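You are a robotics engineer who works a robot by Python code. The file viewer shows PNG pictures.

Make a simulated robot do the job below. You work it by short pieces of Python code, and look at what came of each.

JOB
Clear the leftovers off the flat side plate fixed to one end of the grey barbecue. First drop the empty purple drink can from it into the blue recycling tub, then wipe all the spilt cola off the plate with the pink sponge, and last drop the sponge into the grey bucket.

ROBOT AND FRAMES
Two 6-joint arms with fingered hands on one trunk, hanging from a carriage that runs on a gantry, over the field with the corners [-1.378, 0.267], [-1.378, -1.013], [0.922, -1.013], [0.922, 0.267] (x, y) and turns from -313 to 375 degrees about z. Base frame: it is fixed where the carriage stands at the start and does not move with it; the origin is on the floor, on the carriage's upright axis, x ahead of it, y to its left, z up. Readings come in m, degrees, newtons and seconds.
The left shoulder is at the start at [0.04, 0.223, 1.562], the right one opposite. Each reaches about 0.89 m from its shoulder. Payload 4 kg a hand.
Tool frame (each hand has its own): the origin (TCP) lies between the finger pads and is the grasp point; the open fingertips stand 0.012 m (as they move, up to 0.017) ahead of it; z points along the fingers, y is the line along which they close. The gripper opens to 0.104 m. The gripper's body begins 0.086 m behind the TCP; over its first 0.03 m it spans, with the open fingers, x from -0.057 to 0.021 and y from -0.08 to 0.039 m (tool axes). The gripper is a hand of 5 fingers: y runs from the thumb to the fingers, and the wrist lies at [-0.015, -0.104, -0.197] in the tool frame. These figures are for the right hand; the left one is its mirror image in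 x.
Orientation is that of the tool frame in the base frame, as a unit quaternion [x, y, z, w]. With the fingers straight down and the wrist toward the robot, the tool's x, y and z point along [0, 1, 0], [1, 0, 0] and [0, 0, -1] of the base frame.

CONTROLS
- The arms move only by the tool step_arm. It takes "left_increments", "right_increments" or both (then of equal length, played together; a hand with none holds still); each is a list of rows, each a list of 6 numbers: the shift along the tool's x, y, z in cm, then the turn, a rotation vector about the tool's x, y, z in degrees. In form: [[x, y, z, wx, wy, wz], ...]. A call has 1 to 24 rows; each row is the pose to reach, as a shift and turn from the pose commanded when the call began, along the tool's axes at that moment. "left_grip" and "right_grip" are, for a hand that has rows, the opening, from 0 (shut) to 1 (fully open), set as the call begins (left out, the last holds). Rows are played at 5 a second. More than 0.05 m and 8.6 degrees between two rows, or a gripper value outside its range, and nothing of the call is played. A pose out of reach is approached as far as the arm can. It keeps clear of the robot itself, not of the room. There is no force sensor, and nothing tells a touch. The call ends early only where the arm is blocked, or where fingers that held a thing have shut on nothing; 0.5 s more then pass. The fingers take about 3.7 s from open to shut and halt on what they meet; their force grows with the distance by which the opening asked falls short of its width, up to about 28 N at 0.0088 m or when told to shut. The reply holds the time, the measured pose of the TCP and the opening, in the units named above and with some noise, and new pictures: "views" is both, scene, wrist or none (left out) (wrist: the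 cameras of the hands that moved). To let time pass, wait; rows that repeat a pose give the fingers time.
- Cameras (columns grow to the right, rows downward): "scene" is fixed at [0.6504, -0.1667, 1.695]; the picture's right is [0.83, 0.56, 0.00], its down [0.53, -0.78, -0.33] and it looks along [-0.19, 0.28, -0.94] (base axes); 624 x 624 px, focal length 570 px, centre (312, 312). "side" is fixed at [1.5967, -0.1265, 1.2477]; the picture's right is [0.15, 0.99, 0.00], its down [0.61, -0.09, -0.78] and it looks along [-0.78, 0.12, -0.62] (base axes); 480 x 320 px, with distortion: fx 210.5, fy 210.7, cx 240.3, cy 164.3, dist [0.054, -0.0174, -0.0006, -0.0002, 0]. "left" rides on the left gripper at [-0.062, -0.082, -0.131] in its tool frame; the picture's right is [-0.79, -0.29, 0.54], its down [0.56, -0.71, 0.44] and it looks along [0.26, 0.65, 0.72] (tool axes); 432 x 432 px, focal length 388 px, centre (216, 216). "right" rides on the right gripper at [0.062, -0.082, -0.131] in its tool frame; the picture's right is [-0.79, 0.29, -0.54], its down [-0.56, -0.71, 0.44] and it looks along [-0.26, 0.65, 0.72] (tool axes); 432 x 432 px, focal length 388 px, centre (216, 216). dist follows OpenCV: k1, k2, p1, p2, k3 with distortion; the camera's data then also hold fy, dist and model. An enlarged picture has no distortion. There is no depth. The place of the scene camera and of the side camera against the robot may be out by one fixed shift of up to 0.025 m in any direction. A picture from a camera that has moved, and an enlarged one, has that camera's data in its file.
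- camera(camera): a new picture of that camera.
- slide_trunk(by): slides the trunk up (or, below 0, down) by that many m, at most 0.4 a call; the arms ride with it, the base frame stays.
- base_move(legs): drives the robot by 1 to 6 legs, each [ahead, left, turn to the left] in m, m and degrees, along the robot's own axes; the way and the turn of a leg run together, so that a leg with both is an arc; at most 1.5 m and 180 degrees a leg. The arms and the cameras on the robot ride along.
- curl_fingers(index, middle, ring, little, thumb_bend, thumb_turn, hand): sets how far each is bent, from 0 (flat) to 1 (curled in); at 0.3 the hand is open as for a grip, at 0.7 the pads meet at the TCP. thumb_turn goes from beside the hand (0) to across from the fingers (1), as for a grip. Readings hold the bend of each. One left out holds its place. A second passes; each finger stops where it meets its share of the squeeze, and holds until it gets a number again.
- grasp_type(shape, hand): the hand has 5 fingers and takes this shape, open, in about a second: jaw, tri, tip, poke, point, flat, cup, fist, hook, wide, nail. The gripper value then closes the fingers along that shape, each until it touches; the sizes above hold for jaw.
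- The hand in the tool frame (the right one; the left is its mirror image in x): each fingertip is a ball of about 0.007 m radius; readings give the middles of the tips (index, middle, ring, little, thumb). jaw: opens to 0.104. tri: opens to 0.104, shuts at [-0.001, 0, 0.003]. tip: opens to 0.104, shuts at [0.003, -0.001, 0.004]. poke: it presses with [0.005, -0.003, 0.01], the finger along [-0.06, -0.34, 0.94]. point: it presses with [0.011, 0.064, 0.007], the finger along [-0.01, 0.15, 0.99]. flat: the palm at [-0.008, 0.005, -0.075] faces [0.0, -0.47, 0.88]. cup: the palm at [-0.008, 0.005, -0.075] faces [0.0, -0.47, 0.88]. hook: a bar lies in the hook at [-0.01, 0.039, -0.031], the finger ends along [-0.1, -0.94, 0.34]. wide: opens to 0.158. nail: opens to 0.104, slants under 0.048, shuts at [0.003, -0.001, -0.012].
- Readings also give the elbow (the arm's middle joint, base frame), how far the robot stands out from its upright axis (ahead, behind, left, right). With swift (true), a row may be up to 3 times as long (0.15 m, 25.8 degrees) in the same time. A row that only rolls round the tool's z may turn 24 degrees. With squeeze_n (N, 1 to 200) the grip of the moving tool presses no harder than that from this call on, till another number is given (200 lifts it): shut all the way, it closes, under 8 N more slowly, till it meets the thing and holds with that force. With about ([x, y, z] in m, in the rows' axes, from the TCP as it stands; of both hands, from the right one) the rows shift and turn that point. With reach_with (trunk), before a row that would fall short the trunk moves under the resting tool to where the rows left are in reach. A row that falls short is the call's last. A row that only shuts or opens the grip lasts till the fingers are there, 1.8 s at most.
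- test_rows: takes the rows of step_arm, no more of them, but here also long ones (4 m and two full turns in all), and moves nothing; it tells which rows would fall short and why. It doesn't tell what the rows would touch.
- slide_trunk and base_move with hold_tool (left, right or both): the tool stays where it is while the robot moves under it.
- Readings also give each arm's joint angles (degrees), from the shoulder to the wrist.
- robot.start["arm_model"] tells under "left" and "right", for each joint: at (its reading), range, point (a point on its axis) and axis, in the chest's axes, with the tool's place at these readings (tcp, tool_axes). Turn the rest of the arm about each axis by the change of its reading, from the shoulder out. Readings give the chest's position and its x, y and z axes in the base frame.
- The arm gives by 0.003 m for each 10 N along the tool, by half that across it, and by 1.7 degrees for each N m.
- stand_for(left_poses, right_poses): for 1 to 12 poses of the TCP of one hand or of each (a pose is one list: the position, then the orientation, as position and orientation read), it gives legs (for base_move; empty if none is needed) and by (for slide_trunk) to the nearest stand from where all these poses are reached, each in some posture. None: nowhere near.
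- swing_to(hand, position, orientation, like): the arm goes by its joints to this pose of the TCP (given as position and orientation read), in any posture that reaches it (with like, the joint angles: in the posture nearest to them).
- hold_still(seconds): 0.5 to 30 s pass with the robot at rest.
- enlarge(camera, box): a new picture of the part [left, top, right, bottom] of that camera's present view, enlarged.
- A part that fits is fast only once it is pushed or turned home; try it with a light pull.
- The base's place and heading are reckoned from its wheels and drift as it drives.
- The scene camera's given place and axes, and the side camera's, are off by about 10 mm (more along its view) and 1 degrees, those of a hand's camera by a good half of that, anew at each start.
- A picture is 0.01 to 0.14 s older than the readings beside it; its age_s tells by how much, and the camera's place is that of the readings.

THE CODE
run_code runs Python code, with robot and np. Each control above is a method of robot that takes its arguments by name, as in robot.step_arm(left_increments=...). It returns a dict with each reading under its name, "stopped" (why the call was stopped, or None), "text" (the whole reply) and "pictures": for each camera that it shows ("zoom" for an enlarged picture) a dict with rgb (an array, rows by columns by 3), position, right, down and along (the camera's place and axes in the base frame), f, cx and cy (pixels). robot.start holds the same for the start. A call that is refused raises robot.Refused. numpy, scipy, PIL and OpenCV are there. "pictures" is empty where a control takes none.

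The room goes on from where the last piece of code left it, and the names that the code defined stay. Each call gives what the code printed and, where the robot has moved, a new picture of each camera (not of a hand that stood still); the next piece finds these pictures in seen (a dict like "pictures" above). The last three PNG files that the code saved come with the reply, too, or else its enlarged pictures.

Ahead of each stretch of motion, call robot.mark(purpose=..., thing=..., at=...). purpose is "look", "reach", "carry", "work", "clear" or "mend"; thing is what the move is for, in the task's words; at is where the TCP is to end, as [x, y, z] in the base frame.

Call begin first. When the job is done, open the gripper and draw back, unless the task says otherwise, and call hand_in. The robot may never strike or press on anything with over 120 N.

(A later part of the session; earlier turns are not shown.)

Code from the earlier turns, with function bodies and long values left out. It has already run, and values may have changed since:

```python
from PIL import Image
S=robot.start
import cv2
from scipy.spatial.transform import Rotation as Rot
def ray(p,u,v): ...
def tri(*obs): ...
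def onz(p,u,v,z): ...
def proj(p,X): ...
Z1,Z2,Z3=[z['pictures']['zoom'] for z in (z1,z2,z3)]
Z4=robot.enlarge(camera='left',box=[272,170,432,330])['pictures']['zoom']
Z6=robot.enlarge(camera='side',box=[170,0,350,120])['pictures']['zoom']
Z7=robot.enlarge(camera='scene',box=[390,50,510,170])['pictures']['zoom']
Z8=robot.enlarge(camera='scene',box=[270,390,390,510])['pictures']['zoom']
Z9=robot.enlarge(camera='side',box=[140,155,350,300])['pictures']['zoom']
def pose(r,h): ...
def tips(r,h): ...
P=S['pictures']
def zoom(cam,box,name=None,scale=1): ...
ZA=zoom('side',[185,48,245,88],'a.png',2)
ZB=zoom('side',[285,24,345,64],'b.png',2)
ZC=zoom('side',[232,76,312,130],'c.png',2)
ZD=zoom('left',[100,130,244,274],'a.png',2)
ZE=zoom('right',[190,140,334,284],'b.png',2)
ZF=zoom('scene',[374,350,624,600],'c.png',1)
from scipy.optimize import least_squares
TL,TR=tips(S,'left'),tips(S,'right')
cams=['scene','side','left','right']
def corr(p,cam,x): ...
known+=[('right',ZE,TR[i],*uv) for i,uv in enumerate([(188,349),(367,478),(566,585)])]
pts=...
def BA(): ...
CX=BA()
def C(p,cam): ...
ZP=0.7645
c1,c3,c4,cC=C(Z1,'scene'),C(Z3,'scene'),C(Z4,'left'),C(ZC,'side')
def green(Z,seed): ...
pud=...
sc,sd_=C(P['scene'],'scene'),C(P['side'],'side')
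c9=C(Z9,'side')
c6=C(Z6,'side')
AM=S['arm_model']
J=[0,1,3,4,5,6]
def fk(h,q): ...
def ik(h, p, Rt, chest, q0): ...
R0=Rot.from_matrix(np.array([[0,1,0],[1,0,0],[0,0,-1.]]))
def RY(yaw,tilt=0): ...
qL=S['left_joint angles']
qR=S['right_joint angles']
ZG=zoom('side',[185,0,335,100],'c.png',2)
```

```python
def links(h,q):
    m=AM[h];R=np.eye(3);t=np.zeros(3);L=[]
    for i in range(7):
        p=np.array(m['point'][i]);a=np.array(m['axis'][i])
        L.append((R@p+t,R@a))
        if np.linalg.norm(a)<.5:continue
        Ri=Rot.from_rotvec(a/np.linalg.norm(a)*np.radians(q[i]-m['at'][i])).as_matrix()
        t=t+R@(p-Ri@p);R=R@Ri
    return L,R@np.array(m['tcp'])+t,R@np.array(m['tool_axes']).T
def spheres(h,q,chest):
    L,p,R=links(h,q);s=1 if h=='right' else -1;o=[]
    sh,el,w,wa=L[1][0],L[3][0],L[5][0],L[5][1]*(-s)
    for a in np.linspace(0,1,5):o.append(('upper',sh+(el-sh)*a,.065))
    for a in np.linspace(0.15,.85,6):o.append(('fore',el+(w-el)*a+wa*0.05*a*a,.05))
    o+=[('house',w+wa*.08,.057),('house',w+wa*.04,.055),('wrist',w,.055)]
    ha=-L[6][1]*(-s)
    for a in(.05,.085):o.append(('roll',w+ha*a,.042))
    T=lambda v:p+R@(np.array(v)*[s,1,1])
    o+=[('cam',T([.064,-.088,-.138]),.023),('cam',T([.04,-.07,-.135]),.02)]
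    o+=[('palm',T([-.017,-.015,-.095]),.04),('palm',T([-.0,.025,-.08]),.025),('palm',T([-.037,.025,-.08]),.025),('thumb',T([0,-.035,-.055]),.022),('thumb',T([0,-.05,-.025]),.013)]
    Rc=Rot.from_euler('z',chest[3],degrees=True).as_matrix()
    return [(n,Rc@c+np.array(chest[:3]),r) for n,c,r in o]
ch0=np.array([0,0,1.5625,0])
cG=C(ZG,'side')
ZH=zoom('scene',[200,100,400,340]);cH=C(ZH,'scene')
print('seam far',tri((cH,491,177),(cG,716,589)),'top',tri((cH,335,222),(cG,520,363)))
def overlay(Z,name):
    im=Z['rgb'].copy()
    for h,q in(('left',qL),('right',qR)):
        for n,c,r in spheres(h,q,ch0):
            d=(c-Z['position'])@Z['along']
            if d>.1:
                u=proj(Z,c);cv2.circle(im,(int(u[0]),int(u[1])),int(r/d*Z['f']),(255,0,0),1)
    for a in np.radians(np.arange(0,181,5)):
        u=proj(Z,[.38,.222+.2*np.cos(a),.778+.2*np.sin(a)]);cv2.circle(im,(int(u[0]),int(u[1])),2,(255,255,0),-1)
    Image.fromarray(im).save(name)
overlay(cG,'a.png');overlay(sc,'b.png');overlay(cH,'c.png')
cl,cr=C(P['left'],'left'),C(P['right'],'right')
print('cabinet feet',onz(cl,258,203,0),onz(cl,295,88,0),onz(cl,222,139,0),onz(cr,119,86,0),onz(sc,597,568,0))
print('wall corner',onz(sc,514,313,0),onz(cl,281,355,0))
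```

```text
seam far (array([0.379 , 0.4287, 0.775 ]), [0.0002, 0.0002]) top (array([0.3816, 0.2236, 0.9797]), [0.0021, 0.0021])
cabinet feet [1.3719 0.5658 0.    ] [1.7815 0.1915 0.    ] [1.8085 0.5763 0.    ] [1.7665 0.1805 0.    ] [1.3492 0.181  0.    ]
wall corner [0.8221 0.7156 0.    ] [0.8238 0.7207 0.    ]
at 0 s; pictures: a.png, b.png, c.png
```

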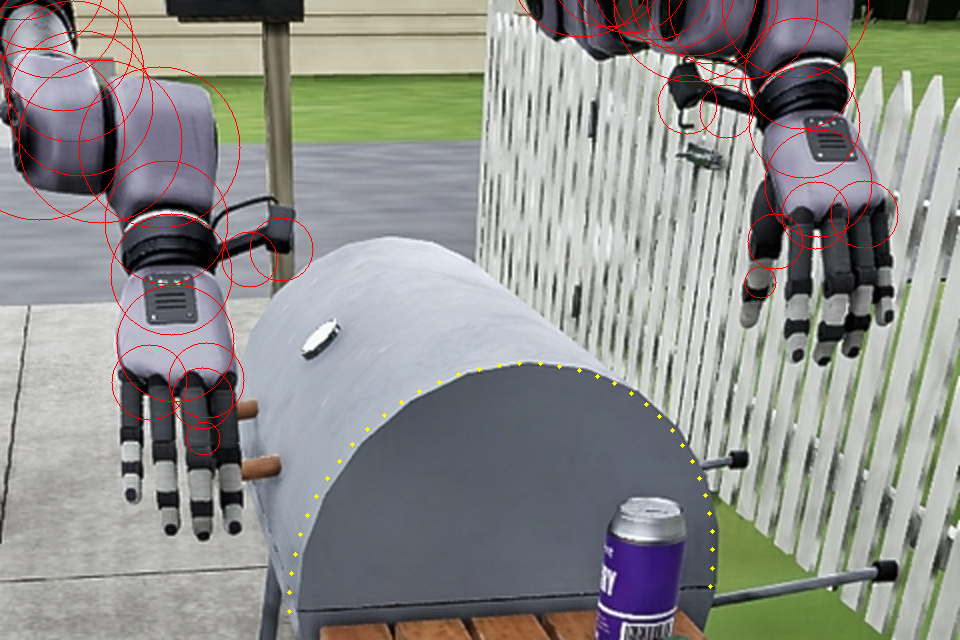

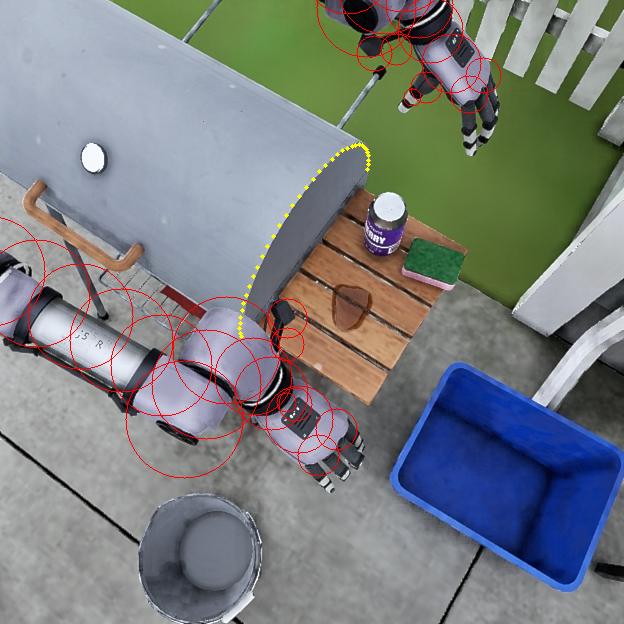

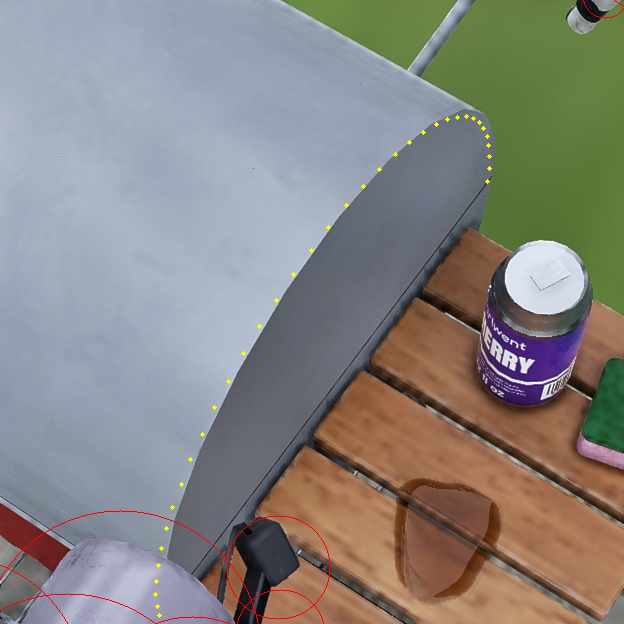

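```python
def dbox(c,lo,hi):
    d=np.maximum(np.array(lo)-c,c-np.array(hi));return np.linalg.norm(np.maximum(d,0))+min(d.max(),0)
def ddrum(c):
    d=np.array([np.hypot(c[1]-.229,c[2]-.778)-.2,c[0]-.38]);return np.linalg.norm(np.maximum(d,0))+min(d.max(),0)
OB={'drum':ddrum,'plate':lambda c:dbox(c,[.38,.05,.72],[.635,.39,.795]),'handle':lambda c:dbox(c,[-.2,-.05,.8],[.22,.08,.9]),
'cab':lambda c:dbox(c,[1.3,.13,0],[1.85,.62,1.4]),'wall':lambda c:dbox(c,[.8,.62,0],[3,1,3]),'rods':lambda c:dbox(c,[-.3,.42,.72],[.36,.75,.82]),'tub':lambda c:dbox(c,[.72,0,0],[1.2,.38,.33])}
def clear(h,q,ch,skip=()):
    return min((round(f(c)-r,3),n,k) for n,c,r in spheres(h,q,ch) for k,f in OB.items() if k not in skip)
for yaw in(-55,-50,-45,-40,-30,0,20,30,40):
  for tilt in (0,10):
    R=RY(yaw,tilt);q,e,Pj=ik('left',np.array([.479,.3146,.852])-R.apply([.004,0,0]),R,ch0,qL);print('can',yaw,tilt,R.apply([0,0,1]),q.round(0),round(e,4),clear('left',q,ch0))
def blocked(ch,X):
    o=sc['position'];m=9
    Rc=Rot.from_euler('z',ch[3],degrees=True)
    sp=spheres('right',qR,ch)
    for a in np.linspace(0,1,30):
        p=o+(np.array(X)-o)*a;l=Rc.inv().apply(p-ch[:3])
        m=min(m,dbox(l,[-.1,-.15,-.34],[.13,.15,.6]),dbox(l,[-.03,-.29,-.07],[.11,.29,.07]),min(np.linalg.norm(p-c)-r for n,c,r in sp))
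    return round(m,3)
for ch in([.4,0,1.36,0],[.45,0.1,1.36,-20],[.45,.2,1.36,-45],[.5,.2,1.36,-45],[.45,.15,1.36,-30],[.5,.25,1.38,-45],[.5,.25,1.38,-60],[.45,.25,1.38,-60]):
    ch=np.array(ch);print('--',ch,'right',clear('right',qR,ch),'view',blocked(ch,[.5,.175,ZP]))
    for p,y in(([.87,.2,.58],ch[3]),([.581,.32,.787],-77),([.581,.32,.86],-77),([.496,.27,.787],-90),([.496,.09,.787],-90)):
        q,e,Pj=ik('left',p,RY(y),ch,qL);print(p,q.round(0),round(e,4),clear('left',q,ch,skip=('plate',) if p[2]>.7 else ()))
```

```text
can -55 0 [ 0.  0. -1.] [  32.   13.    0.   20.   61.  -50. -101.] 0.002 (np.float64(0.02), 'cam', 'drum')
can -55 10 [-0.0996  0.1422 -0.9848] [ 30.  10.   0.  27.  42. -50. -85.] 0.0 (np.float64(0.023), 'cam', 'drum')
can -50 0 [ 0.  0. -1.] [ 26.  13.   0.  31.  59. -49. -91.] 0.0 (np.float64(0.016), 'cam', 'drum')
can -50 10 [-0.1116  0.133  -0.9848] [ 27.   9.   0.  33.  40. -50. -77.] 0.0 (np.float64(0.02), 'cam', 'drum')
can -45 0 [ 0.  0. -1.] [ 22.  13.   0.  38.  56. -47. -82.] 0.0 (np.float64(0.011), 'cam', 'drum')
can -45 10 [-0.1228  0.1228 -0.9848] [ 24.   9.   0.  37.  38. -48. -70.] 0.0 (np.float64(0.017), 'cam', 'drum')
can -40 0 [ 0.  0. -1.] [ 19.  12.   0.  43.  54. -45. -75.] 0.0 (np.float64(0.007), 'cam', 'drum')
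can -40 10 [-0.133   0.1116 -0.9848] [ 22.   9.   0.  40.  36. -47. -64.] 0.0 (np.float64(0.015), 'cam', 'drum')
can -30 0 [ 0.  0. -1.] [ 15.  11.   0.  49.  47. -39. -61.] 0.0 (np.float64(0.0), 'cam', 'drum')
can -30 10 [-0.1504  0.0868 -0.9848] [ 19.   8.   0.  44.  31. -44. -50.] 0.0 (np.float64(0.011), 'cam', 'drum')
can 0 0 [ 0.  0. -1.] [  9.   4.   0.  52.   9. -24.  -6.] 0.0 (np.float64(-0.006), 'cam', 'drum')
can 0 10 [-0.1736  0.     -0.9848] [ 15.   4.   0.  47.   7. -35.  -5.] 0.0 (np.float64(0.022), 'cam', 'drum')
can 20 0 [ 0.  0. -1.] [  9.   1.   0.  45. -30. -22.  45.] 0.0 (np.float64(-0.02), 'house', 'drum')
can 20 10 [-0.1632 -0.0594 -0.9848] [ 15.   2.   0.  44. -13. -34.  29.] 0.0 (np.float64(0.015), 'house', 'drum')
can 30 0 [ 0.  0. -1.] [ 10.   0.   0.  41. -44. -25.  66.] 0.0 (np.float64(-0.029), 'house', 'drum')
can 30 10 [-0.1504 -0.0868 -0.9848] [ 15.   1.   0.  42. -22. -35.  45.] 0.0 (np.float64(0.006), 'house', 'drum')
can 40 0 [ 0.  0. -1.] [ 12.  -1.   0.  38. -51. -31.  81.] 0.0 (np.float64(-0.032), 'house', 'drum')
can 40 10 [-0.133  -0.1116 -0.9848] [ 16.   0.   0.  39. -29. -37.  60.] 0.0 (np.float64(0.001), 'house', 'drum')
-- [0.4  0.   1.36 0.  ] right (np.float64(0.246), 'fore', 'plate') view 0.011
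[0.87, 0.2, 0.58] [ 31.  -0.   0.   7.  97.   0. -97.] 0.006 (np.float64(0.07), 'wrist', 'plate')
[0.581, 0.32, 0.787] [-41.  41.   0. 117.  70. -56. -76.] 0.0 (np.float64(0.097), 'cam', 'drum')
[0.581, 0.32, 0.86] [-55.  67.   0. 131.  73. -35. -59.] 0.0 (np.float64(0.117), 'cam', 'drum')
[0.496, 0.27, 0.787] [-50.  31.   0. 124.  60. -64. -87.] 0.0 (np.float64(0.029), 'cam', 'drum')
[0.496, 0.09, 0.787] [ -45.  -23.    0.  124.   19.  -88. -108.] 0.0001 (np.float64(0.029), 'cam', 'drum')
-- [  0.45   0.1    1.36 -20.  ] right (np.float64(0.245), 'fore', 'plate') view -0.031
[0.87, 0.2, 0.58] [ -2.  -2.   0.  42. -31.  -3.  30.] 0.0004 (np.float64(0.03), 'fore', 'plate')
[0.581, 0.32, 0.787] [-65.  23.   0. 126.  52. -38. -69.] 0.0 (np.float64(0.097), 'cam', 'drum')
[0.581, 0.32, 0.86] [-66.  23.   0. 140.  39. -52. -53.] 0.033 (np.float64(0.133), 'cam', 'drum')
[0.496, 0.27, 0.787] [-66.   3.   0. 127.  44. -56. -92.] 0.0092 (np.float64(0.038), 'cam', 'drum')
[0.496, 0.09, 0.787] [ -56.  -23.    0.  121.   38.  -69. -105.] 0.0486 (np.float64(0.037), 'fore', 'drum')
-- [  0.45   0.2    1.36 -45.  ] right (np.float64(0.163), 'upper', 'drum') view 0.015
[0.87, 0.2, 0.58] [-12.   3.   0.  59.  12. -10.  -9.] 0.0 (np.float64(0.065), 'fore', 'plate')
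[0.581, 0.32, 0.787] [-66.  -7.   0. 124.  34. -38. -63.] 0.0293 (np.float64(0.118), 'cam', 'drum')
[0.581, 0.32, 0.86] [-66. -16.   0. 140.  20. -61. -57.] 0.0596 (np.float64(0.151), 'cam', 'drum')
[0.496, 0.27, 0.787] [-66. -23.   0. 122.  34. -51. -89.] 0.0327 (np.float64(0.06), 'cam', 'drum')
[0.496, 0.09, 0.787] [-52. -23.   0. 113.  50. -55. -94.] 0.0869 (np.float64(0.076), 'fore', 'drum')
-- [  0.5    0.2    1.36 -45.  ] right (np.float64(0.189), 'upper', 'drum') view -0.008
[0.87, 0.2, 0.58] [-17.  -1.   0.  60.  -6.  -5.   5.] 0.0 (np.float64(0.054), 'house', 'plate')
[0.581, 0.32, 0.787] [-66. -13.   0. 121.  34. -41. -69.] 0.0498 (np.float64(0.137), 'cam', 'drum')
[0.581, 0.32, 0.86] [-66. -23.   0. 138.  19. -66. -63.] 0.0811 (np.float64(0.175), 'cam', 'drum')
[0.496, 0.27, 0.787] [-66. -23.   0. 117.  39. -50. -94.] 0.0541 (np.float64(0.079), 'cam', 'drum')
[0.496, 0.09, 0.787] [ -56.  -23.    0.  108.   64.  -50. -110.] 0.1024 (np.float64(0.077), 'cam', 'drum')
-- [  0.45   0.15   1.36 -30.  ] right (np.float64(0.219), 'upper', 'drum') view -0.009
[0.87, 0.2, 0.58] [ -6.  -2.   0.  50. -10.  -7.   9.] 0.0 (np.float64(0.043), 'fore', 'plate')
[0.581, 0.32, 0.787] [-66.   8.   0. 127.  43. -40. -68.] 0.009 (np.float64(0.104), 'cam', 'drum')
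[0.581, 0.32, 0.86] [-66.   3.   0. 141.  30. -59. -57.] 0.0408 (np.float64(0.14), 'cam', 'drum')
[0.496, 0.27, 0.787] [-66. -11.   0. 126.  38. -56. -92.] 0.0191 (np.float64(0.048), 'cam', 'drum')
[0.496, 0.09, 0.787] [ -55.  -23.    0.  117.   45.  -63. -102.] 0.0708 (np.float64(0.047), 'fore', 'drum')
-- [  0.5    0.25   1.38 -45.  ] right (np.float64(0.174), 'upper', 'drum') view 0.013
[0.87, 0.2, 0.58] [ -9.  -3.   0.  47. -11.  -2.   9.] 0.0076 (np.float64(0.059), 'house', 'plate')
[0.581, 0.32, 0.787] [-66. -21.   0. 120.  36. -37. -80.] 0.0174 (np.float64(0.111), 'cam', 'drum')
[0.581, 0.32, 0.86] [-66. -23.   0. 134.  28. -57. -69.] 0.0546 (np.float64(0.163), 'cam', 'drum')
[0.496, 0.27, 0.787] [ -66.  -23.    0.  113.   52.  -44. -106.] 0.0406 (np.float64(0.056), 'cam', 'drum')
[0.496, 0.09, 0.787] [ -47.  -23.    0.   98.   66.  -48. -112.] 0.1156 (np.float64(0.083), 'cam', 'drum')
-- [  0.5    0.25   1.38 -60.  ] right (np.float64(0.138), 'upper', 'drum') view 0.038
[0.87, 0.2, 0.58] [-18.   3.   0.  59.  25.  -4. -22.] 0.0 (np.float64(0.086), 'house', 'plate')
[0.581, 0.32, 0.787] [-66. -23.   0. 114.  34. -27. -69.] 0.0435 (np.float64(0.123), 'cam', 'drum')
[0.581, 0.32, 0.86] [-66. -23.   0. 130.  24. -52. -55.] 0.0861 (np.float64(0.179), 'cam', 'drum')
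[0.496, 0.27, 0.787] [ -66.  -23.    0.  108.   64.  -33. -107.] 0.0513 (np.float64(0.062), 'cam', 'drum')
[0.496, 0.09, 0.787] [ -49.  -23.    0.  100.   72.  -38. -108.] 0.108 (np.float64(0.091), 'cam', 'drum')
-- [  0.45   0.25   1.38 -60.  ] right (np.float64(0.124), 'upper', 'drum') view 0.061
[0.87, 0.2, 0.58] [-14.   9.   0.  57.  42.  -8. -35.] 0.0 (np.float64(0.101), 'house', 'plate')
[0.581, 0.32, 0.787] [-66. -17.   0. 118.  31. -27. -60.] 0.0274 (np.float64(0.112), 'cam', 'drum')
[0.581, 0.32, 0.86] [-66. -23.   0. 133.  17. -50. -51.] 0.065 (np.float64(0.151), 'cam', 'drum')
[0.496, 0.27, 0.787] [-66. -23.   0. 115.  49. -36. -91.] 0.0329 (np.float64(0.057), 'cam', 'drum')
[0.496, 0.09, 0.787] [-45. -23.   0. 108.  49. -44. -84.] 0.0892 (np.float64(0.102), 'cam', 'drum')
at 0 s; pictures: none, as the robot has not moved
```

```python
from scipy.spatial.transform import Slerp
from scipy.special import comb
last=S
def chest(r):
    ax=np.array(r['chest axes'][0]);return np.r_[r['chest position'],np.degrees(np.arctan2(ax[1],ax[0]))]
def bez(cp,s):
    cp=np.array(cp,float);n=len(cp)-1
    return sum(comb(n,i)*np.outer(s**i*(1-s)**(n-i),cp[i]) for i in range(n+1))
def path(cp,Ra,Rb,step=.035,astep=7,rs=(0,1),ease=.6):
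    s=np.linspace(0,1,400);Pp=bez(cp,s);u=np.clip((s-rs[0])/(rs[1]-rs[0]),0,1)
    ang=np.degrees((Ra.inv()*Rb).magnitude())
    c=np.r_[0,np.cumsum(np.maximum(np.linalg.norm(np.diff(Pp,axis=0),axis=1)/step,np.diff(u)*ang/astep)+1e-9)]
    n=max(2,int(np.ceil(c[-1]*(1+.5*ease))));t=np.arange(1,n+1)/n;t=(1-ease)*t+ease*(3*t*t-2*t**3)
    si=np.interp(t*c[-1],c,s);ui=np.clip(np.interp(si,s,u),0,1)
    Rs=Slerp([0,1],Rot.concatenate([Ra,Rb]))(ui)
    return [(p,Rs[i]) for i,p in enumerate(bez(cp,si))]
def rows(pl,start):
    p0,R_=start
    return [[float(v) for v in np.round(np.r_[R_.inv().apply(p-p0)*100,np.degrees((R_.inv()*R).as_rotvec())],3)] for p,R in pl]
def check(pl,ch=None,q=None,skip=(),show=True):
    ch=chest(last) if ch is None else np.array(ch,float);q=last['left_joint angles'] if q is None else q
    for p,R in pl:
        q,e,_=ik('left',p,R,ch,q)
        if show:print(p,q.round(0),round(e,4),*clear('left',q,ch,skip))
    return q
def rep(r):
    print({k:r[k] for k in('stopped','t','left_position','left_orientation','left_opening','left_bend','left_fingertips','left_joint angles','right_position','robot x, y, heading','chest position') if k in r})
CAN=np.array([.4788,.3146,.853]);Rc=RY(-50,3);Gc=CAN-Rc.apply([.004,0,0])
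p0,Rs0=pose(S,'left')
pl=path([p0,[.485,.335,1.0],Gc+[0,0,.12],Gc+[0,0,.07]],Rs0,Rc,rs=(0,.9))
q=check(pl);check(path([Gc+[0,0,.07],Gc],Rc,Rc,step=.02),q=q)
print(robot.test_rows(left_increments=rows(pl+[(Gc,Rc)],(p0,Rs0)))['text'])
```

```text
[0.4938 0.3841 1.0159] [  2.  18.   0.  90.  21. -55.  -4.] 0.0 0.111 thumb drum
[0.4913 0.3715 1.0109] [  2.  18.   0.  90.  23. -55.  -9.] 0.0 0.103 thumb drum
[0.4883 0.3575 1.004 ] [  2.  17.   0.  89.  26. -56. -16.] 0.0 0.093 thumb drum
[0.4852 0.3442 0.9952] [  3.  16.   0.  88.  30. -57. -24.] 0.0 0.083 thumb drum
[0.4822 0.3327 0.9848] [  4.  16.   0.  86.  33. -59. -33.] 0.0 0.074 thumb drum
[0.4797 0.3239 0.9731] [  5.  15.   0.  83.  37. -60. -41.] 0.0 0.066 thumb drum
[0.4778 0.318  0.9606] [  7.  15.   0.  79.  40. -62. -50.] 0.0 0.06 thumb drum
[0.4766 0.3144 0.9484] [  9.  15.   0.  75.  43. -63. -57.] 0.0 0.057 thumb drum
[0.476  0.3128 0.9377] [ 11.  14.   0.  71.  45. -64. -64.] 0.0 0.056 thumb drum
[0.4757 0.312  0.923 ] [ 12.  14.   0.  66.  45. -62. -66.] 0.0 0.052 thumb drum
[0.4757 0.312  0.913 ] [ 13.  13.   0.  63.  45. -61. -68.] 0.0 0.052 thumb drum
[0.4757 0.312  0.897 ] [ 15.  13.   0.  58.  46. -59. -71.] 0.0 0.051 thumb drum
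[0.4757 0.312  0.879 ] [ 18.  12.   0.  50.  48. -55. -75.] 0.0 0.042 cam drum
[0.4757 0.312  0.863 ] [ 21.  12.   0.  42.  50. -52. -80.] 0.0 0.027 cam drum
[0.4757 0.312  0.853 ] [ 25.  12.   0.  34.  52. -50. -85.] 0.0 0.018 cam drum
every row is in reach
left fingertips at the last pose, as now bent (base frame): [[0.506, 0.261, 0.847], [0.522, 0.274, 0.846], [0.538, 0.287, 0.85], [0.555, 0.305, 0.868], [0.439, 0.358, 0.855]]
at 0 s; pictures: scene, side
```

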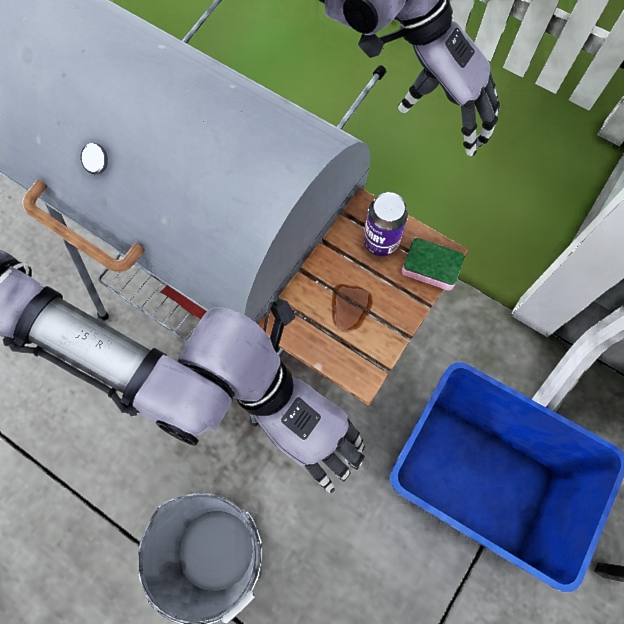

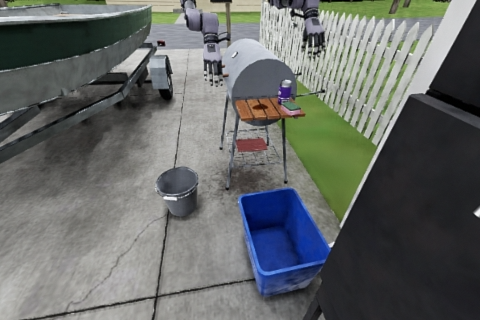

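```python
cmd=(p0,Rs0)
def go(pl,**kw):
    global cmd,last
    r=robot.step_arm(left_increments=rows(pl,cmd),**kw);last=r
    cmd=pl[-1] if r['stopped'] is None else pose(r,'left')
    rep(r);p,R=pose(r,'left');print('err',p-pl[-1][0],np.degrees((pl[-1][1].inv()*R).as_rotvec()))
    return r
robot.mark(purpose='reach',thing='empty purple drink can',at=[float(v) for v in Gc])
r=go(pl)
Za=zoom('side',[250,50,325,110],'a.png',2);Zb=zoom('scene',[320,130,460,270],'b.png')
```

```text
{'stopped': None, 't': 2.5, 'left_position': [0.4762, 0.3134, 0.9243], 'left_orientation': [0.939, 0.343, -0.01, -0.025], 'left_opening': 0.1034, 'left_bend': [0.3, 0.3, 0.3, 0.3, 0.3, 0.98], 'left_fingertips': [[-0.0108, 0.0575, 0.0027], [0.01, 0.0591, 0.0044], [0.0299, 0.0591, 0.0008], [0.0551, 0.0552, -0.0185], [-0.0007, -0.0588, 0.0014]], 'left_joint angles': [12.6, 13.8, 0.0, 66.4, 44.8, -62.8, -65.8], 'right_position': [0.5877, -0.0536, 0.9459], 'robot x, y, heading': [-0.002, 0.0015, -0.1], 'chest position': [0.0004, 0.0003, 1.5625]}
err [0.0005 0.0014 0.0013] [ 0.0842 -0.1004 -0.1301]
at 2 s; pictures: scene, left, side, a.png, b.png
```

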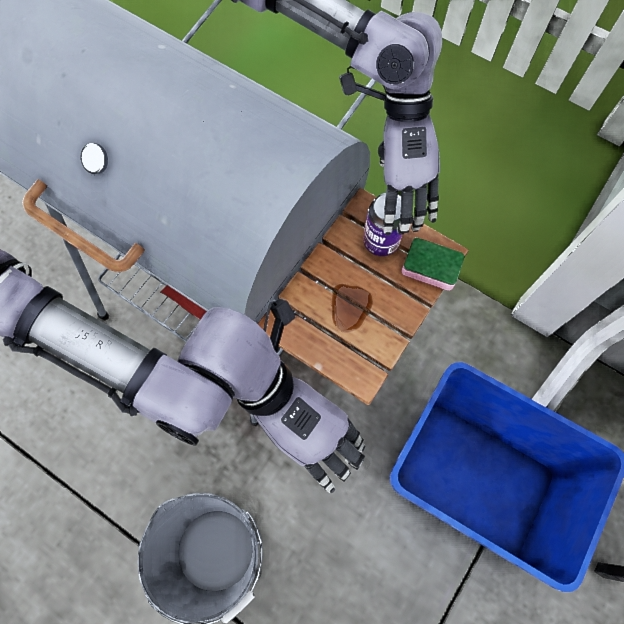

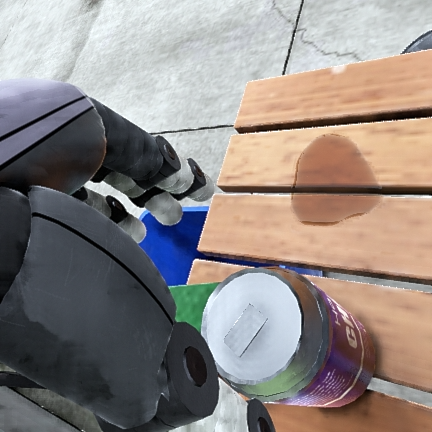

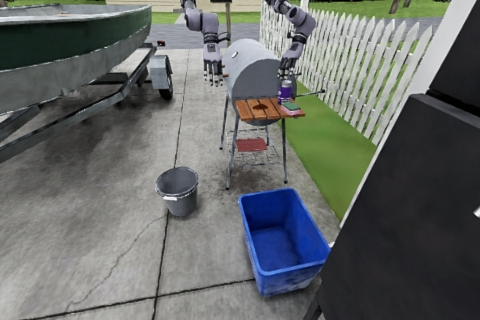

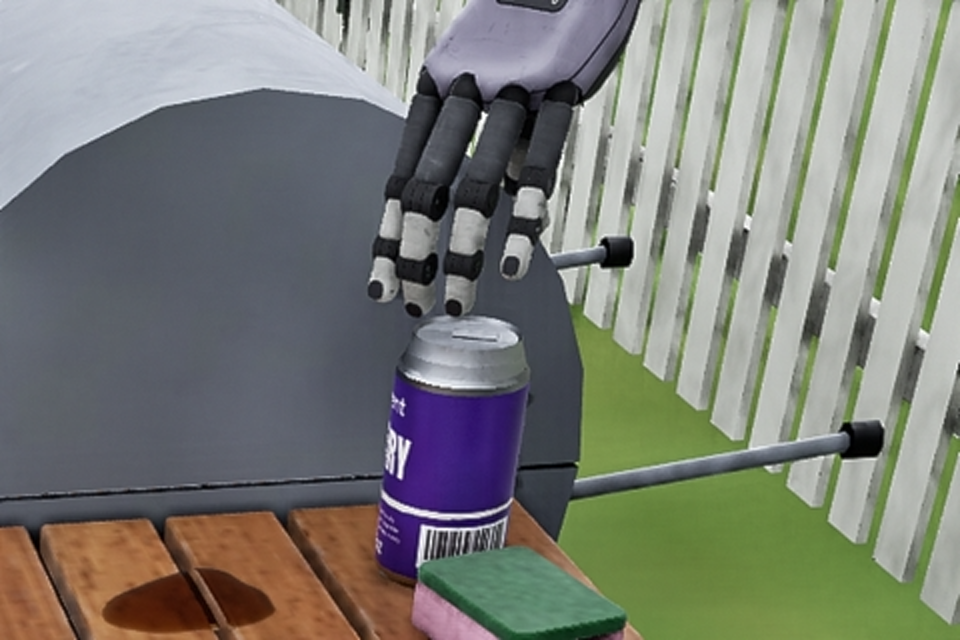

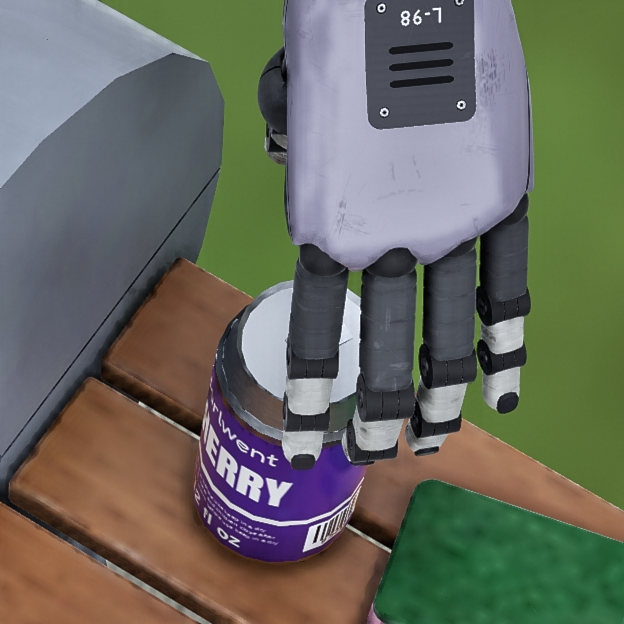

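```python
L1=seen['left'];T1=tips(last,'left')
print('can top in hand cam',proj(C(L1,'left'),[.4788,.3146,.8867]),onz(C(L1,'left'),253,327,.8867))
known+=[('side',Za,T1[i],*uv) for i,uv in enumerate([(383,287),(420,301),(459,300),(515,263)])]
known+=[('scene',Zb,T1[0],302,446),('scene',Zb,T1[3],502,392)]
pts['cantop'].append(('left',L1,253,327));pts['near'].append(('left',L1,247,81.5));pts['s4'].append(('left',L1,193,261))
CX=BA()
qL=last['left_joint angles'];overlay(C(seen['scene'],'scene'),'a.png')
Zp=zoom('left',[270,110,400,240],'b.png',2)
```

```text
can top in hand cam [250.4857 319.3312] [0.4765 0.3178 0.8867]
cost 27.053174818501446 139 max 2.0751292147882396
[-0.0071  0.0145  0.0029]
[[ 0.0016  0.     -0.0013  0.0109 -0.0012  0.0003]
 [ 0.0012 -0.0017  0.006  -0.0057  0.0081  0.0044]
 [-0.0003  0.0016  0.0114 -0.0016  0.0054 -0.0025]
 [ 0.0033 -0.0029 -0.002   0.0035  0.0101  0.0037]]
far [0.6194 0.3899 0.7652] [0.0011 0.001  0.001 ]
s4 [0.6199 0.261  0.7654] [0.001  0.0008 0.0009]
near [0.62   0.0503 0.7652] [0.0012 0.0009 0.001 ]
cantop [0.4786 0.316  0.886 ] [0.001  0.0008 0.001 ]
s2b [0.3884 0.1802 0.7651] [0.0016 0.0012 0.0012]
s3b [0.3884 0.2506 0.7649] [0.0016 0.0012 0.0012]
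tubA [1.1915 0.0466 0.3337] [0.0032 0.0024 0.0043]
tubB [0.7482 0.017  0.3299] [0.0031 0.0026 0.0055]
tubC [0.7327 0.354  0.3281] [0.0042 0.0041 0.007 ]
crack [ 1.0692 -0.4666  0.0003] [0.0044 0.0033 0.0029]
at 2 s; pictures: a.png, b.png
```

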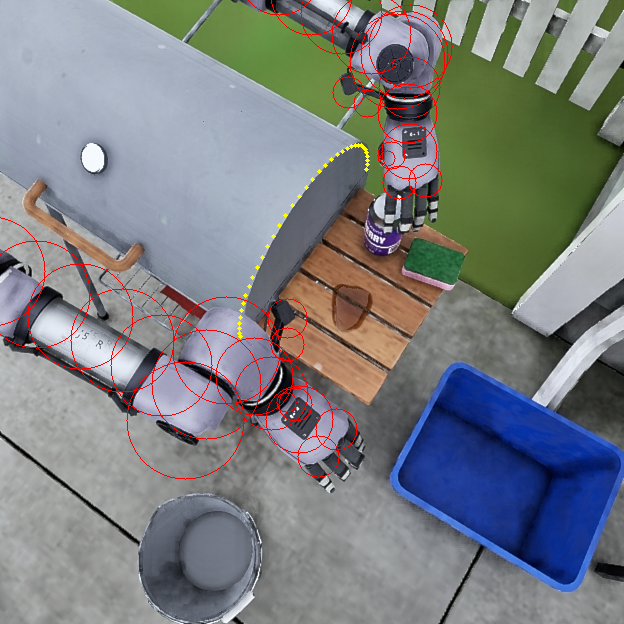

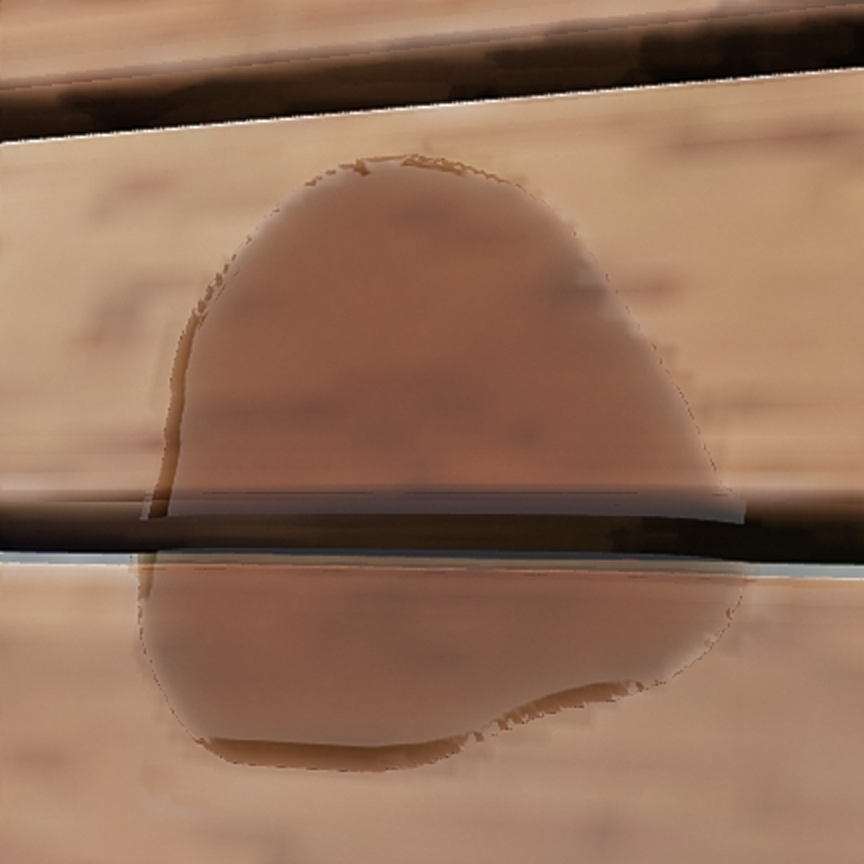

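```python
ZP=0.765
CAN=np.array([.4782,.3160,.854]);Gc=CAN-Rc.apply([.004,0,0])
robot.mark(purpose='reach',thing='empty purple drink can',at=[float(v) for v in Gc])
r=go(path([cmd[0],Gc+[0,0,.04],Gc],Rc,Rc,step=.02),left_grip=.88)
if r['stopped'] is None and np.linalg.norm(pose(r,'left')[0]-Gc)<.004:
    r=go([cmd],left_grip=0,squeeze_n=8)
Za=zoom('side',[250,50,325,110],'a.png',2);Zb=zoom('scene',[320,130,460,270],'b.png')
```

```text
{'stopped': None, 't': 4.0, 'left_position': [0.4764, 0.3136, 0.8566], 'left_orientation': [0.939, 0.343, -0.01, -0.025], 'left_opening': 0.091, 'left_bend': [0.35, 0.35, 0.35, 0.36, 0.35, 0.98], 'left_fingertips': [[-0.0105, 0.0526, 0.004], [0.01, 0.0524, 0.0032], [0.0318, 0.0531, -0.0005], [0.0533, 0.0499, -0.017], [0.0004, -0.0532, 0.0034]], 'left_joint angles': [23.6, 12.1, 0.0, 37.0, 51.5, -50.8, -83.1], 'right_position': [0.5875, -0.0537, 0.9457], 'robot x, y, heading': [-0.002, 0.0015, -0.1], 'chest position': [0.0003, 0.0002, 1.5625]}
err [0.0013 0.0002 0.0026] [ 0.0842 -0.1004 -0.1301]
{'stopped': None, 't': 6.1, 'left_position': [0.476, 0.3138, 0.8565], 'left_orientation': [0.939, 0.342, -0.011, -0.027], 'left_opening': 0.0566, 'left_bend': [0.5, 0.48, 0.52, 0.53, 0.48, 0.99], 'left_fingertips': [[-0.0082, 0.0324, 0.0037], [0.0096, 0.0358, 0.0042], [0.0293, 0.0303, -0.0002], [0.0491, 0.0305, -0.0118], [0.0, -0.0382, 0.0029]], 'left_joint angles': [23.5, 12.1, 0.0, 37.1, 51.4, -50.8, -83.0], 'right_position': [0.5875, -0.0538, 0.9458], 'robot x, y, heading': [-0.002, 0.0015, -0.1], 'chest position': [0.0003, 0.0002, 1.5624]}
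err [0.0009 0.0004 0.0025] [ 0.3398 -0.1269 -0.0217]
at 6 s; pictures: scene, left, side, a.png, b.png
```

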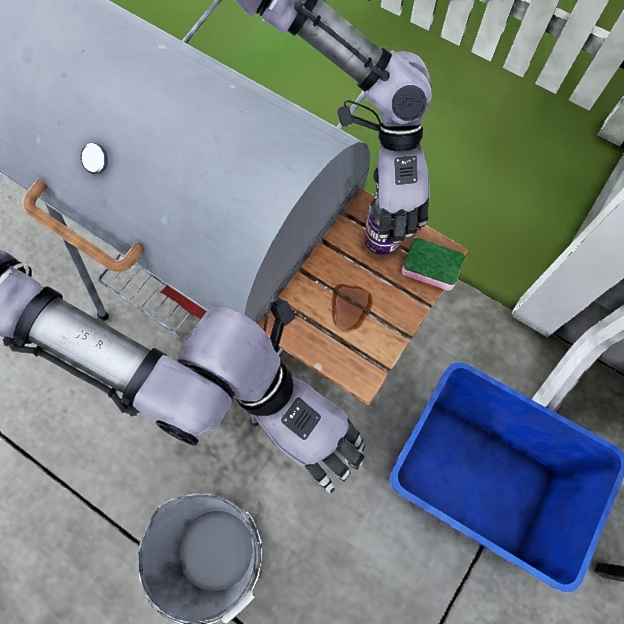

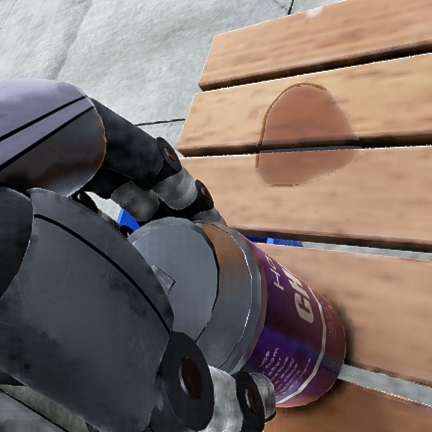

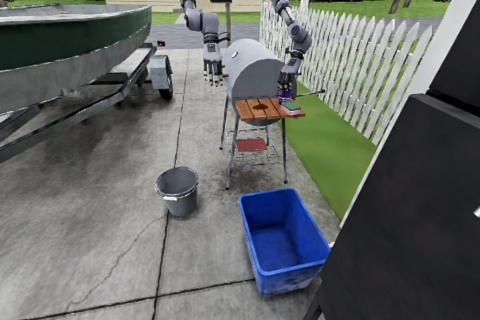

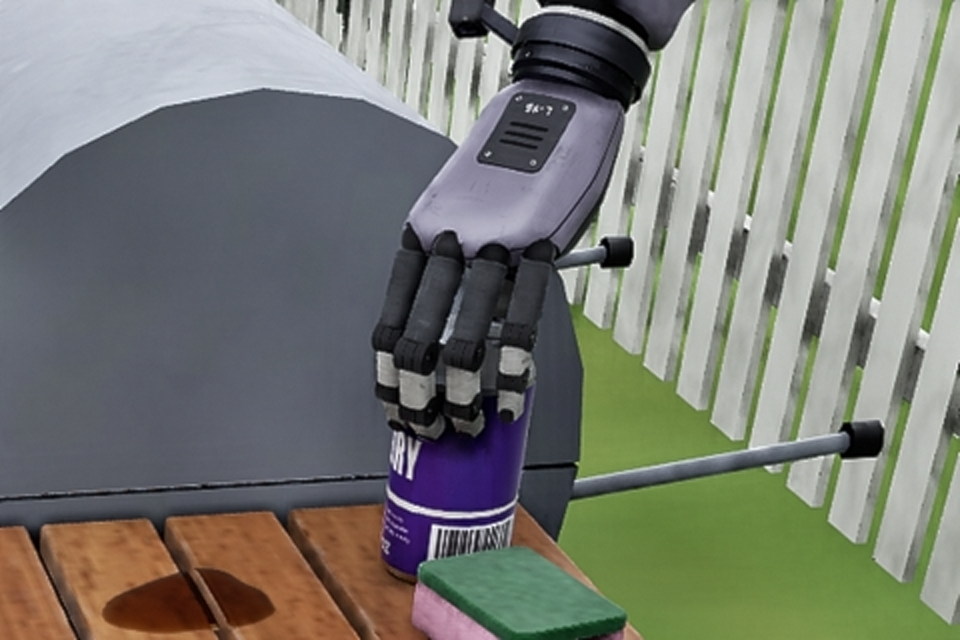

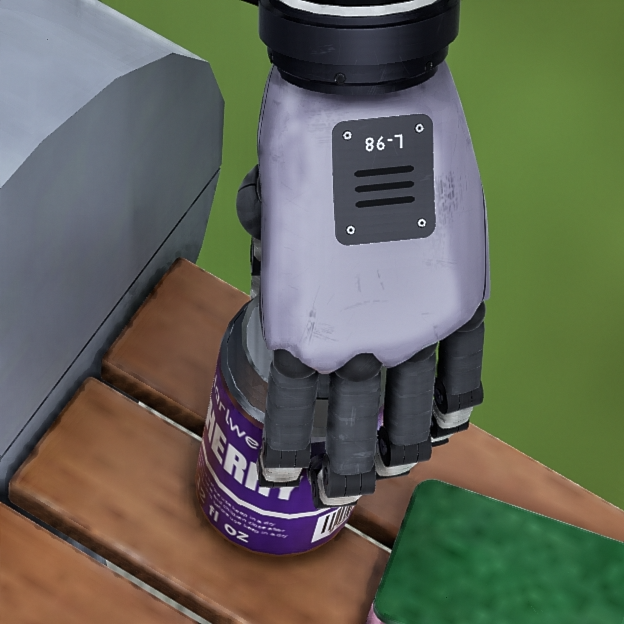

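```python
UP=Gc+[.015,-.01,.08]
robot.mark(purpose='carry',thing='empty purple drink can',at=[.86,.21,.58])
r=go(path([cmd[0],Gc+[0,0,.05],UP],Rc,Rc,step=.025))
Za=zoom('side',[250,45,325,105],'a.png',2)
for ch in([.4,-.02,1.33,0],[.4,-.02,1.30,0]):
  for p,y,t in(([.86,.21,.58],-50,3),([.86,.21,.58],-25,0),([.86,.21,.55],-25,0),([.87,.21,.55],-20,-5),([.87,.21,.56],-50,-5)):
    q,e,Pj=ik('left',p,RY(y,t),np.array(ch),last['left_joint angles']);print(ch,p,y,t,q.round(0),round(e,4),clear('left',q,ch))
```

```text
{'stopped': None, 't': 7.5, 'left_position': [0.491, 0.3021, 0.936], 'left_orientation': [0.939, 0.344, -0.011, -0.026], 'left_opening': 0.0565, 'left_bend': [0.5, 0.48, 0.53, 0.53, 0.49, 0.99], 'left_fingertips': [[-0.0082, 0.0324, 0.0037], [0.0096, 0.0358, 0.0042], [0.0286, 0.0305, -0.0004], [0.0491, 0.0305, -0.0118], [0.0, -0.0382, 0.0029]], 'left_joint angles': [14.2, 12.6, 0.0, 66.9, 42.8, -64.0, -64.1], 'right_position': [0.5877, -0.0539, 0.9458], 'robot x, y, heading': [-0.002, 0.0015, -0.1], 'chest position': [0.0003, 0.0002, 1.5624]}
err [ 0.0009 -0.0013  0.002 ] [ 0.2299 -0.1716 -0.2358]
[0.4, -0.02, 1.33, 0] [0.86, 0.21, 0.58] -50 3 [ 30.   4.   0.  19.  54. -38. -92.] 0.0014 (np.float64(0.1), 'cam', 'plate')
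[0.4, -0.02, 1.33, 0] [0.86, 0.21, 0.58] -25 0 [ 14.   1.   0.  43.  37. -27. -54.] 0.0 (np.float64(0.05), 'fore', 'plate')
[0.4, -0.02, 1.33, 0] [0.86, 0.21, 0.55] -25 0 [ 26.   3.   0.  18.  63. -19. -81.] 0.0067 (np.float64(0.067), 'fore', 'plate')
[0.4, -0.02, 1.33, 0] [0.87, 0.21, 0.55] -20 -5 [ 24.   4.   0.  20.  78. -17. -91.] 0.0088 (np.float64(0.058), 'fore', 'plate')
[0.4, -0.02, 1.33, 0] [0.87, 0.21, 0.56] -50 -5 [  27.    6.    0.   20.   68.  -37. -105.] 0.0237 (np.float64(0.085), 'cam', 'plate')
[0.4, -0.02, 1.3, 0] [0.86, 0.21, 0.58] -50 3 [ 17.   4.   0.  47.  41. -48. -74.] 0.0 (np.float64(0.061), 'fore', 'plate')
[0.4, -0.02, 1.3, 0] [0.86, 0.21, 0.58] -25 0 [  8.   1.   0.  56.  29. -34. -45.] 0.0 (np.float64(0.026), 'fore', 'plate')
[0.4, -0.02, 1.3, 0] [0.86, 0.21, 0.55] -25 0 [ 14.   1.   0.  43.  37. -27. -54.] 0.0 (np.float64(0.025), 'fore', 'plate')
[0.4, -0.02, 1.3, 0] [0.87, 0.21, 0.55] -20 -5 [ 13.   2.   0.  42.  45. -21. -58.] 0.0 (np.float64(0.017), 'fore', 'plate')
[0.4, -0.02, 1.3, 0] [0.87, 0.21, 0.56] -50 -5 [  29.    7.    0.   20.   68.  -41. -103.] 0.0028 (np.float64(0.08), 'fore', 'plate')
at 8 s; pictures: scene, left, side, a.png
```

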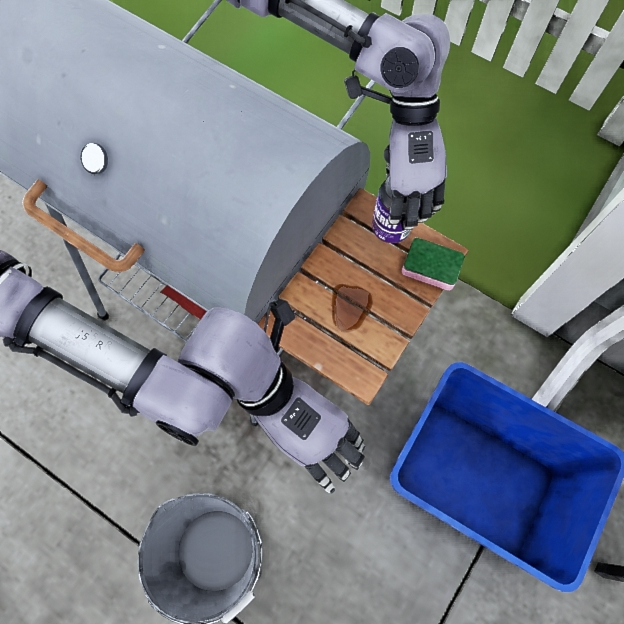

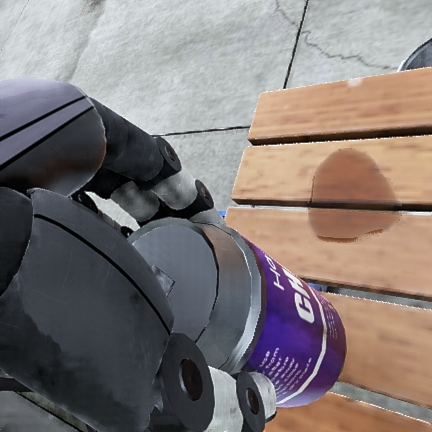

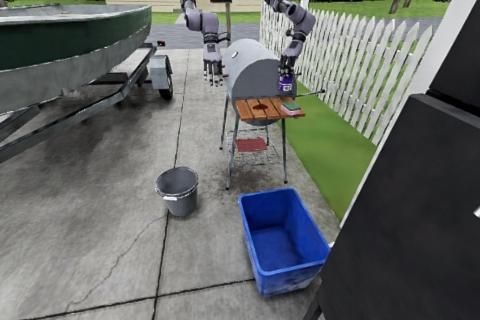

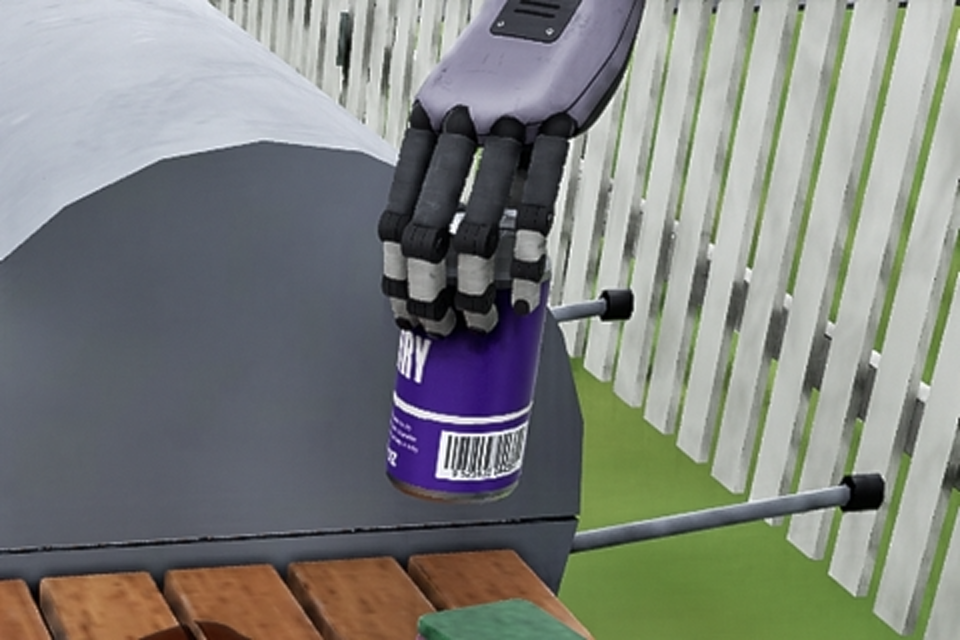

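```python
REF=zoom('scene',[255,180,485,410],'a.png');REFS=zoom('side',[232,76,312,130],None,2)
SPG=zoom('scene',[382,210,486,314],'b.png')
robot.mark(purpose='carry',thing='empty purple drink can',at=[.86,.21,.58])
r=robot.base_move(legs=[[.40,-.02,0]]);last=r;rep(r);print(r['text'])
```

```text
{'stopped': None, 't': 10.3, 'left_position': [0.8922, 0.2798, 0.9352], 'left_orientation': [0.94, 0.341, -0.01, -0.027], 'left_opening': 0.0565, 'left_bend': [0.5, 0.48, 0.53, 0.53, 0.49, 0.99], 'left_fingertips': [[-0.0082, 0.0324, 0.0037], [0.0096, 0.0358, 0.0042], [0.0286, 0.0305, -0.0004], [0.0491, 0.0305, -0.0118], [0.0, -0.0382, 0.0029]], 'left_joint angles': [14.2, 12.6, 0.0, 66.8, 42.8, -64.0, -64.1], 'right_position': [0.9859, -0.0783, 0.9447], 'robot x, y, heading': [0.403, -0.0173, -0.4], 'chest position': [0.3994, -0.0209, 1.5629]}
t: 10.3
left_position: [0.8922, 0.2798, 0.9352]
left_orientation: [0.94, 0.341, -0.01, -0.027]
left_opening: 0.0565
left_shape: jaw
left_bend: [0.5, 0.48, 0.53, 0.53, 0.49, 0.99]
left_fingertips: [[-0.0082, 0.0324, 0.0037], [0.0096, 0.0358, 0.0042], [0.0286, 0.0305, -0.0004], [0.0491, 0.0305, -0.0118], [0.0, -0.0382, 0.0029]]
left_joint angles: [14.2, 12.6, 0.0, 66.8, 42.8, -64.0, -64.1]
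left_elbow: [0.5506, 0.2793, 1.246]
right_position: [0.9859, -0.0783, 0.9447]
right_orientation: [0.711, 0.703, -0.002, 0.003]
right_opening: 0.1038
right_shape: jaw
right_bend: [0.3, 0.3, 0.3, 0.3, 0.3, 0.98]
right_fingertips: [[0.0111, 0.0578, 0.0025], [-0.0103, 0.0595, 0.0033], [-0.0317, 0.0582, -0.0003], [-0.0549, 0.055, -0.0178], [-0.0003, -0.0594, 0.0019]]
right_joint angles: [23.8, -9.6, 0.0, 49.8, 163.9, 37.4, -169.3]
right_elbow: [0.6031, -0.1909, 1.2638]
trunk travel left (down, up): [-0.735, 0.065]
robot x, y, heading: [0.403, -0.0173, -0.4]
stands out: [0.663, 0.094, 0.438, 0.287]
chest position: [0.3994, -0.0209, 1.5629]
chest axes: [[1.0, -0.0057, 0.0001], [0.0057, 1.0, 0.0], [-0.0001, 0.0, 1.0]]
at 10 s; pictures: scene, right, left, side, a.png, b.png
```

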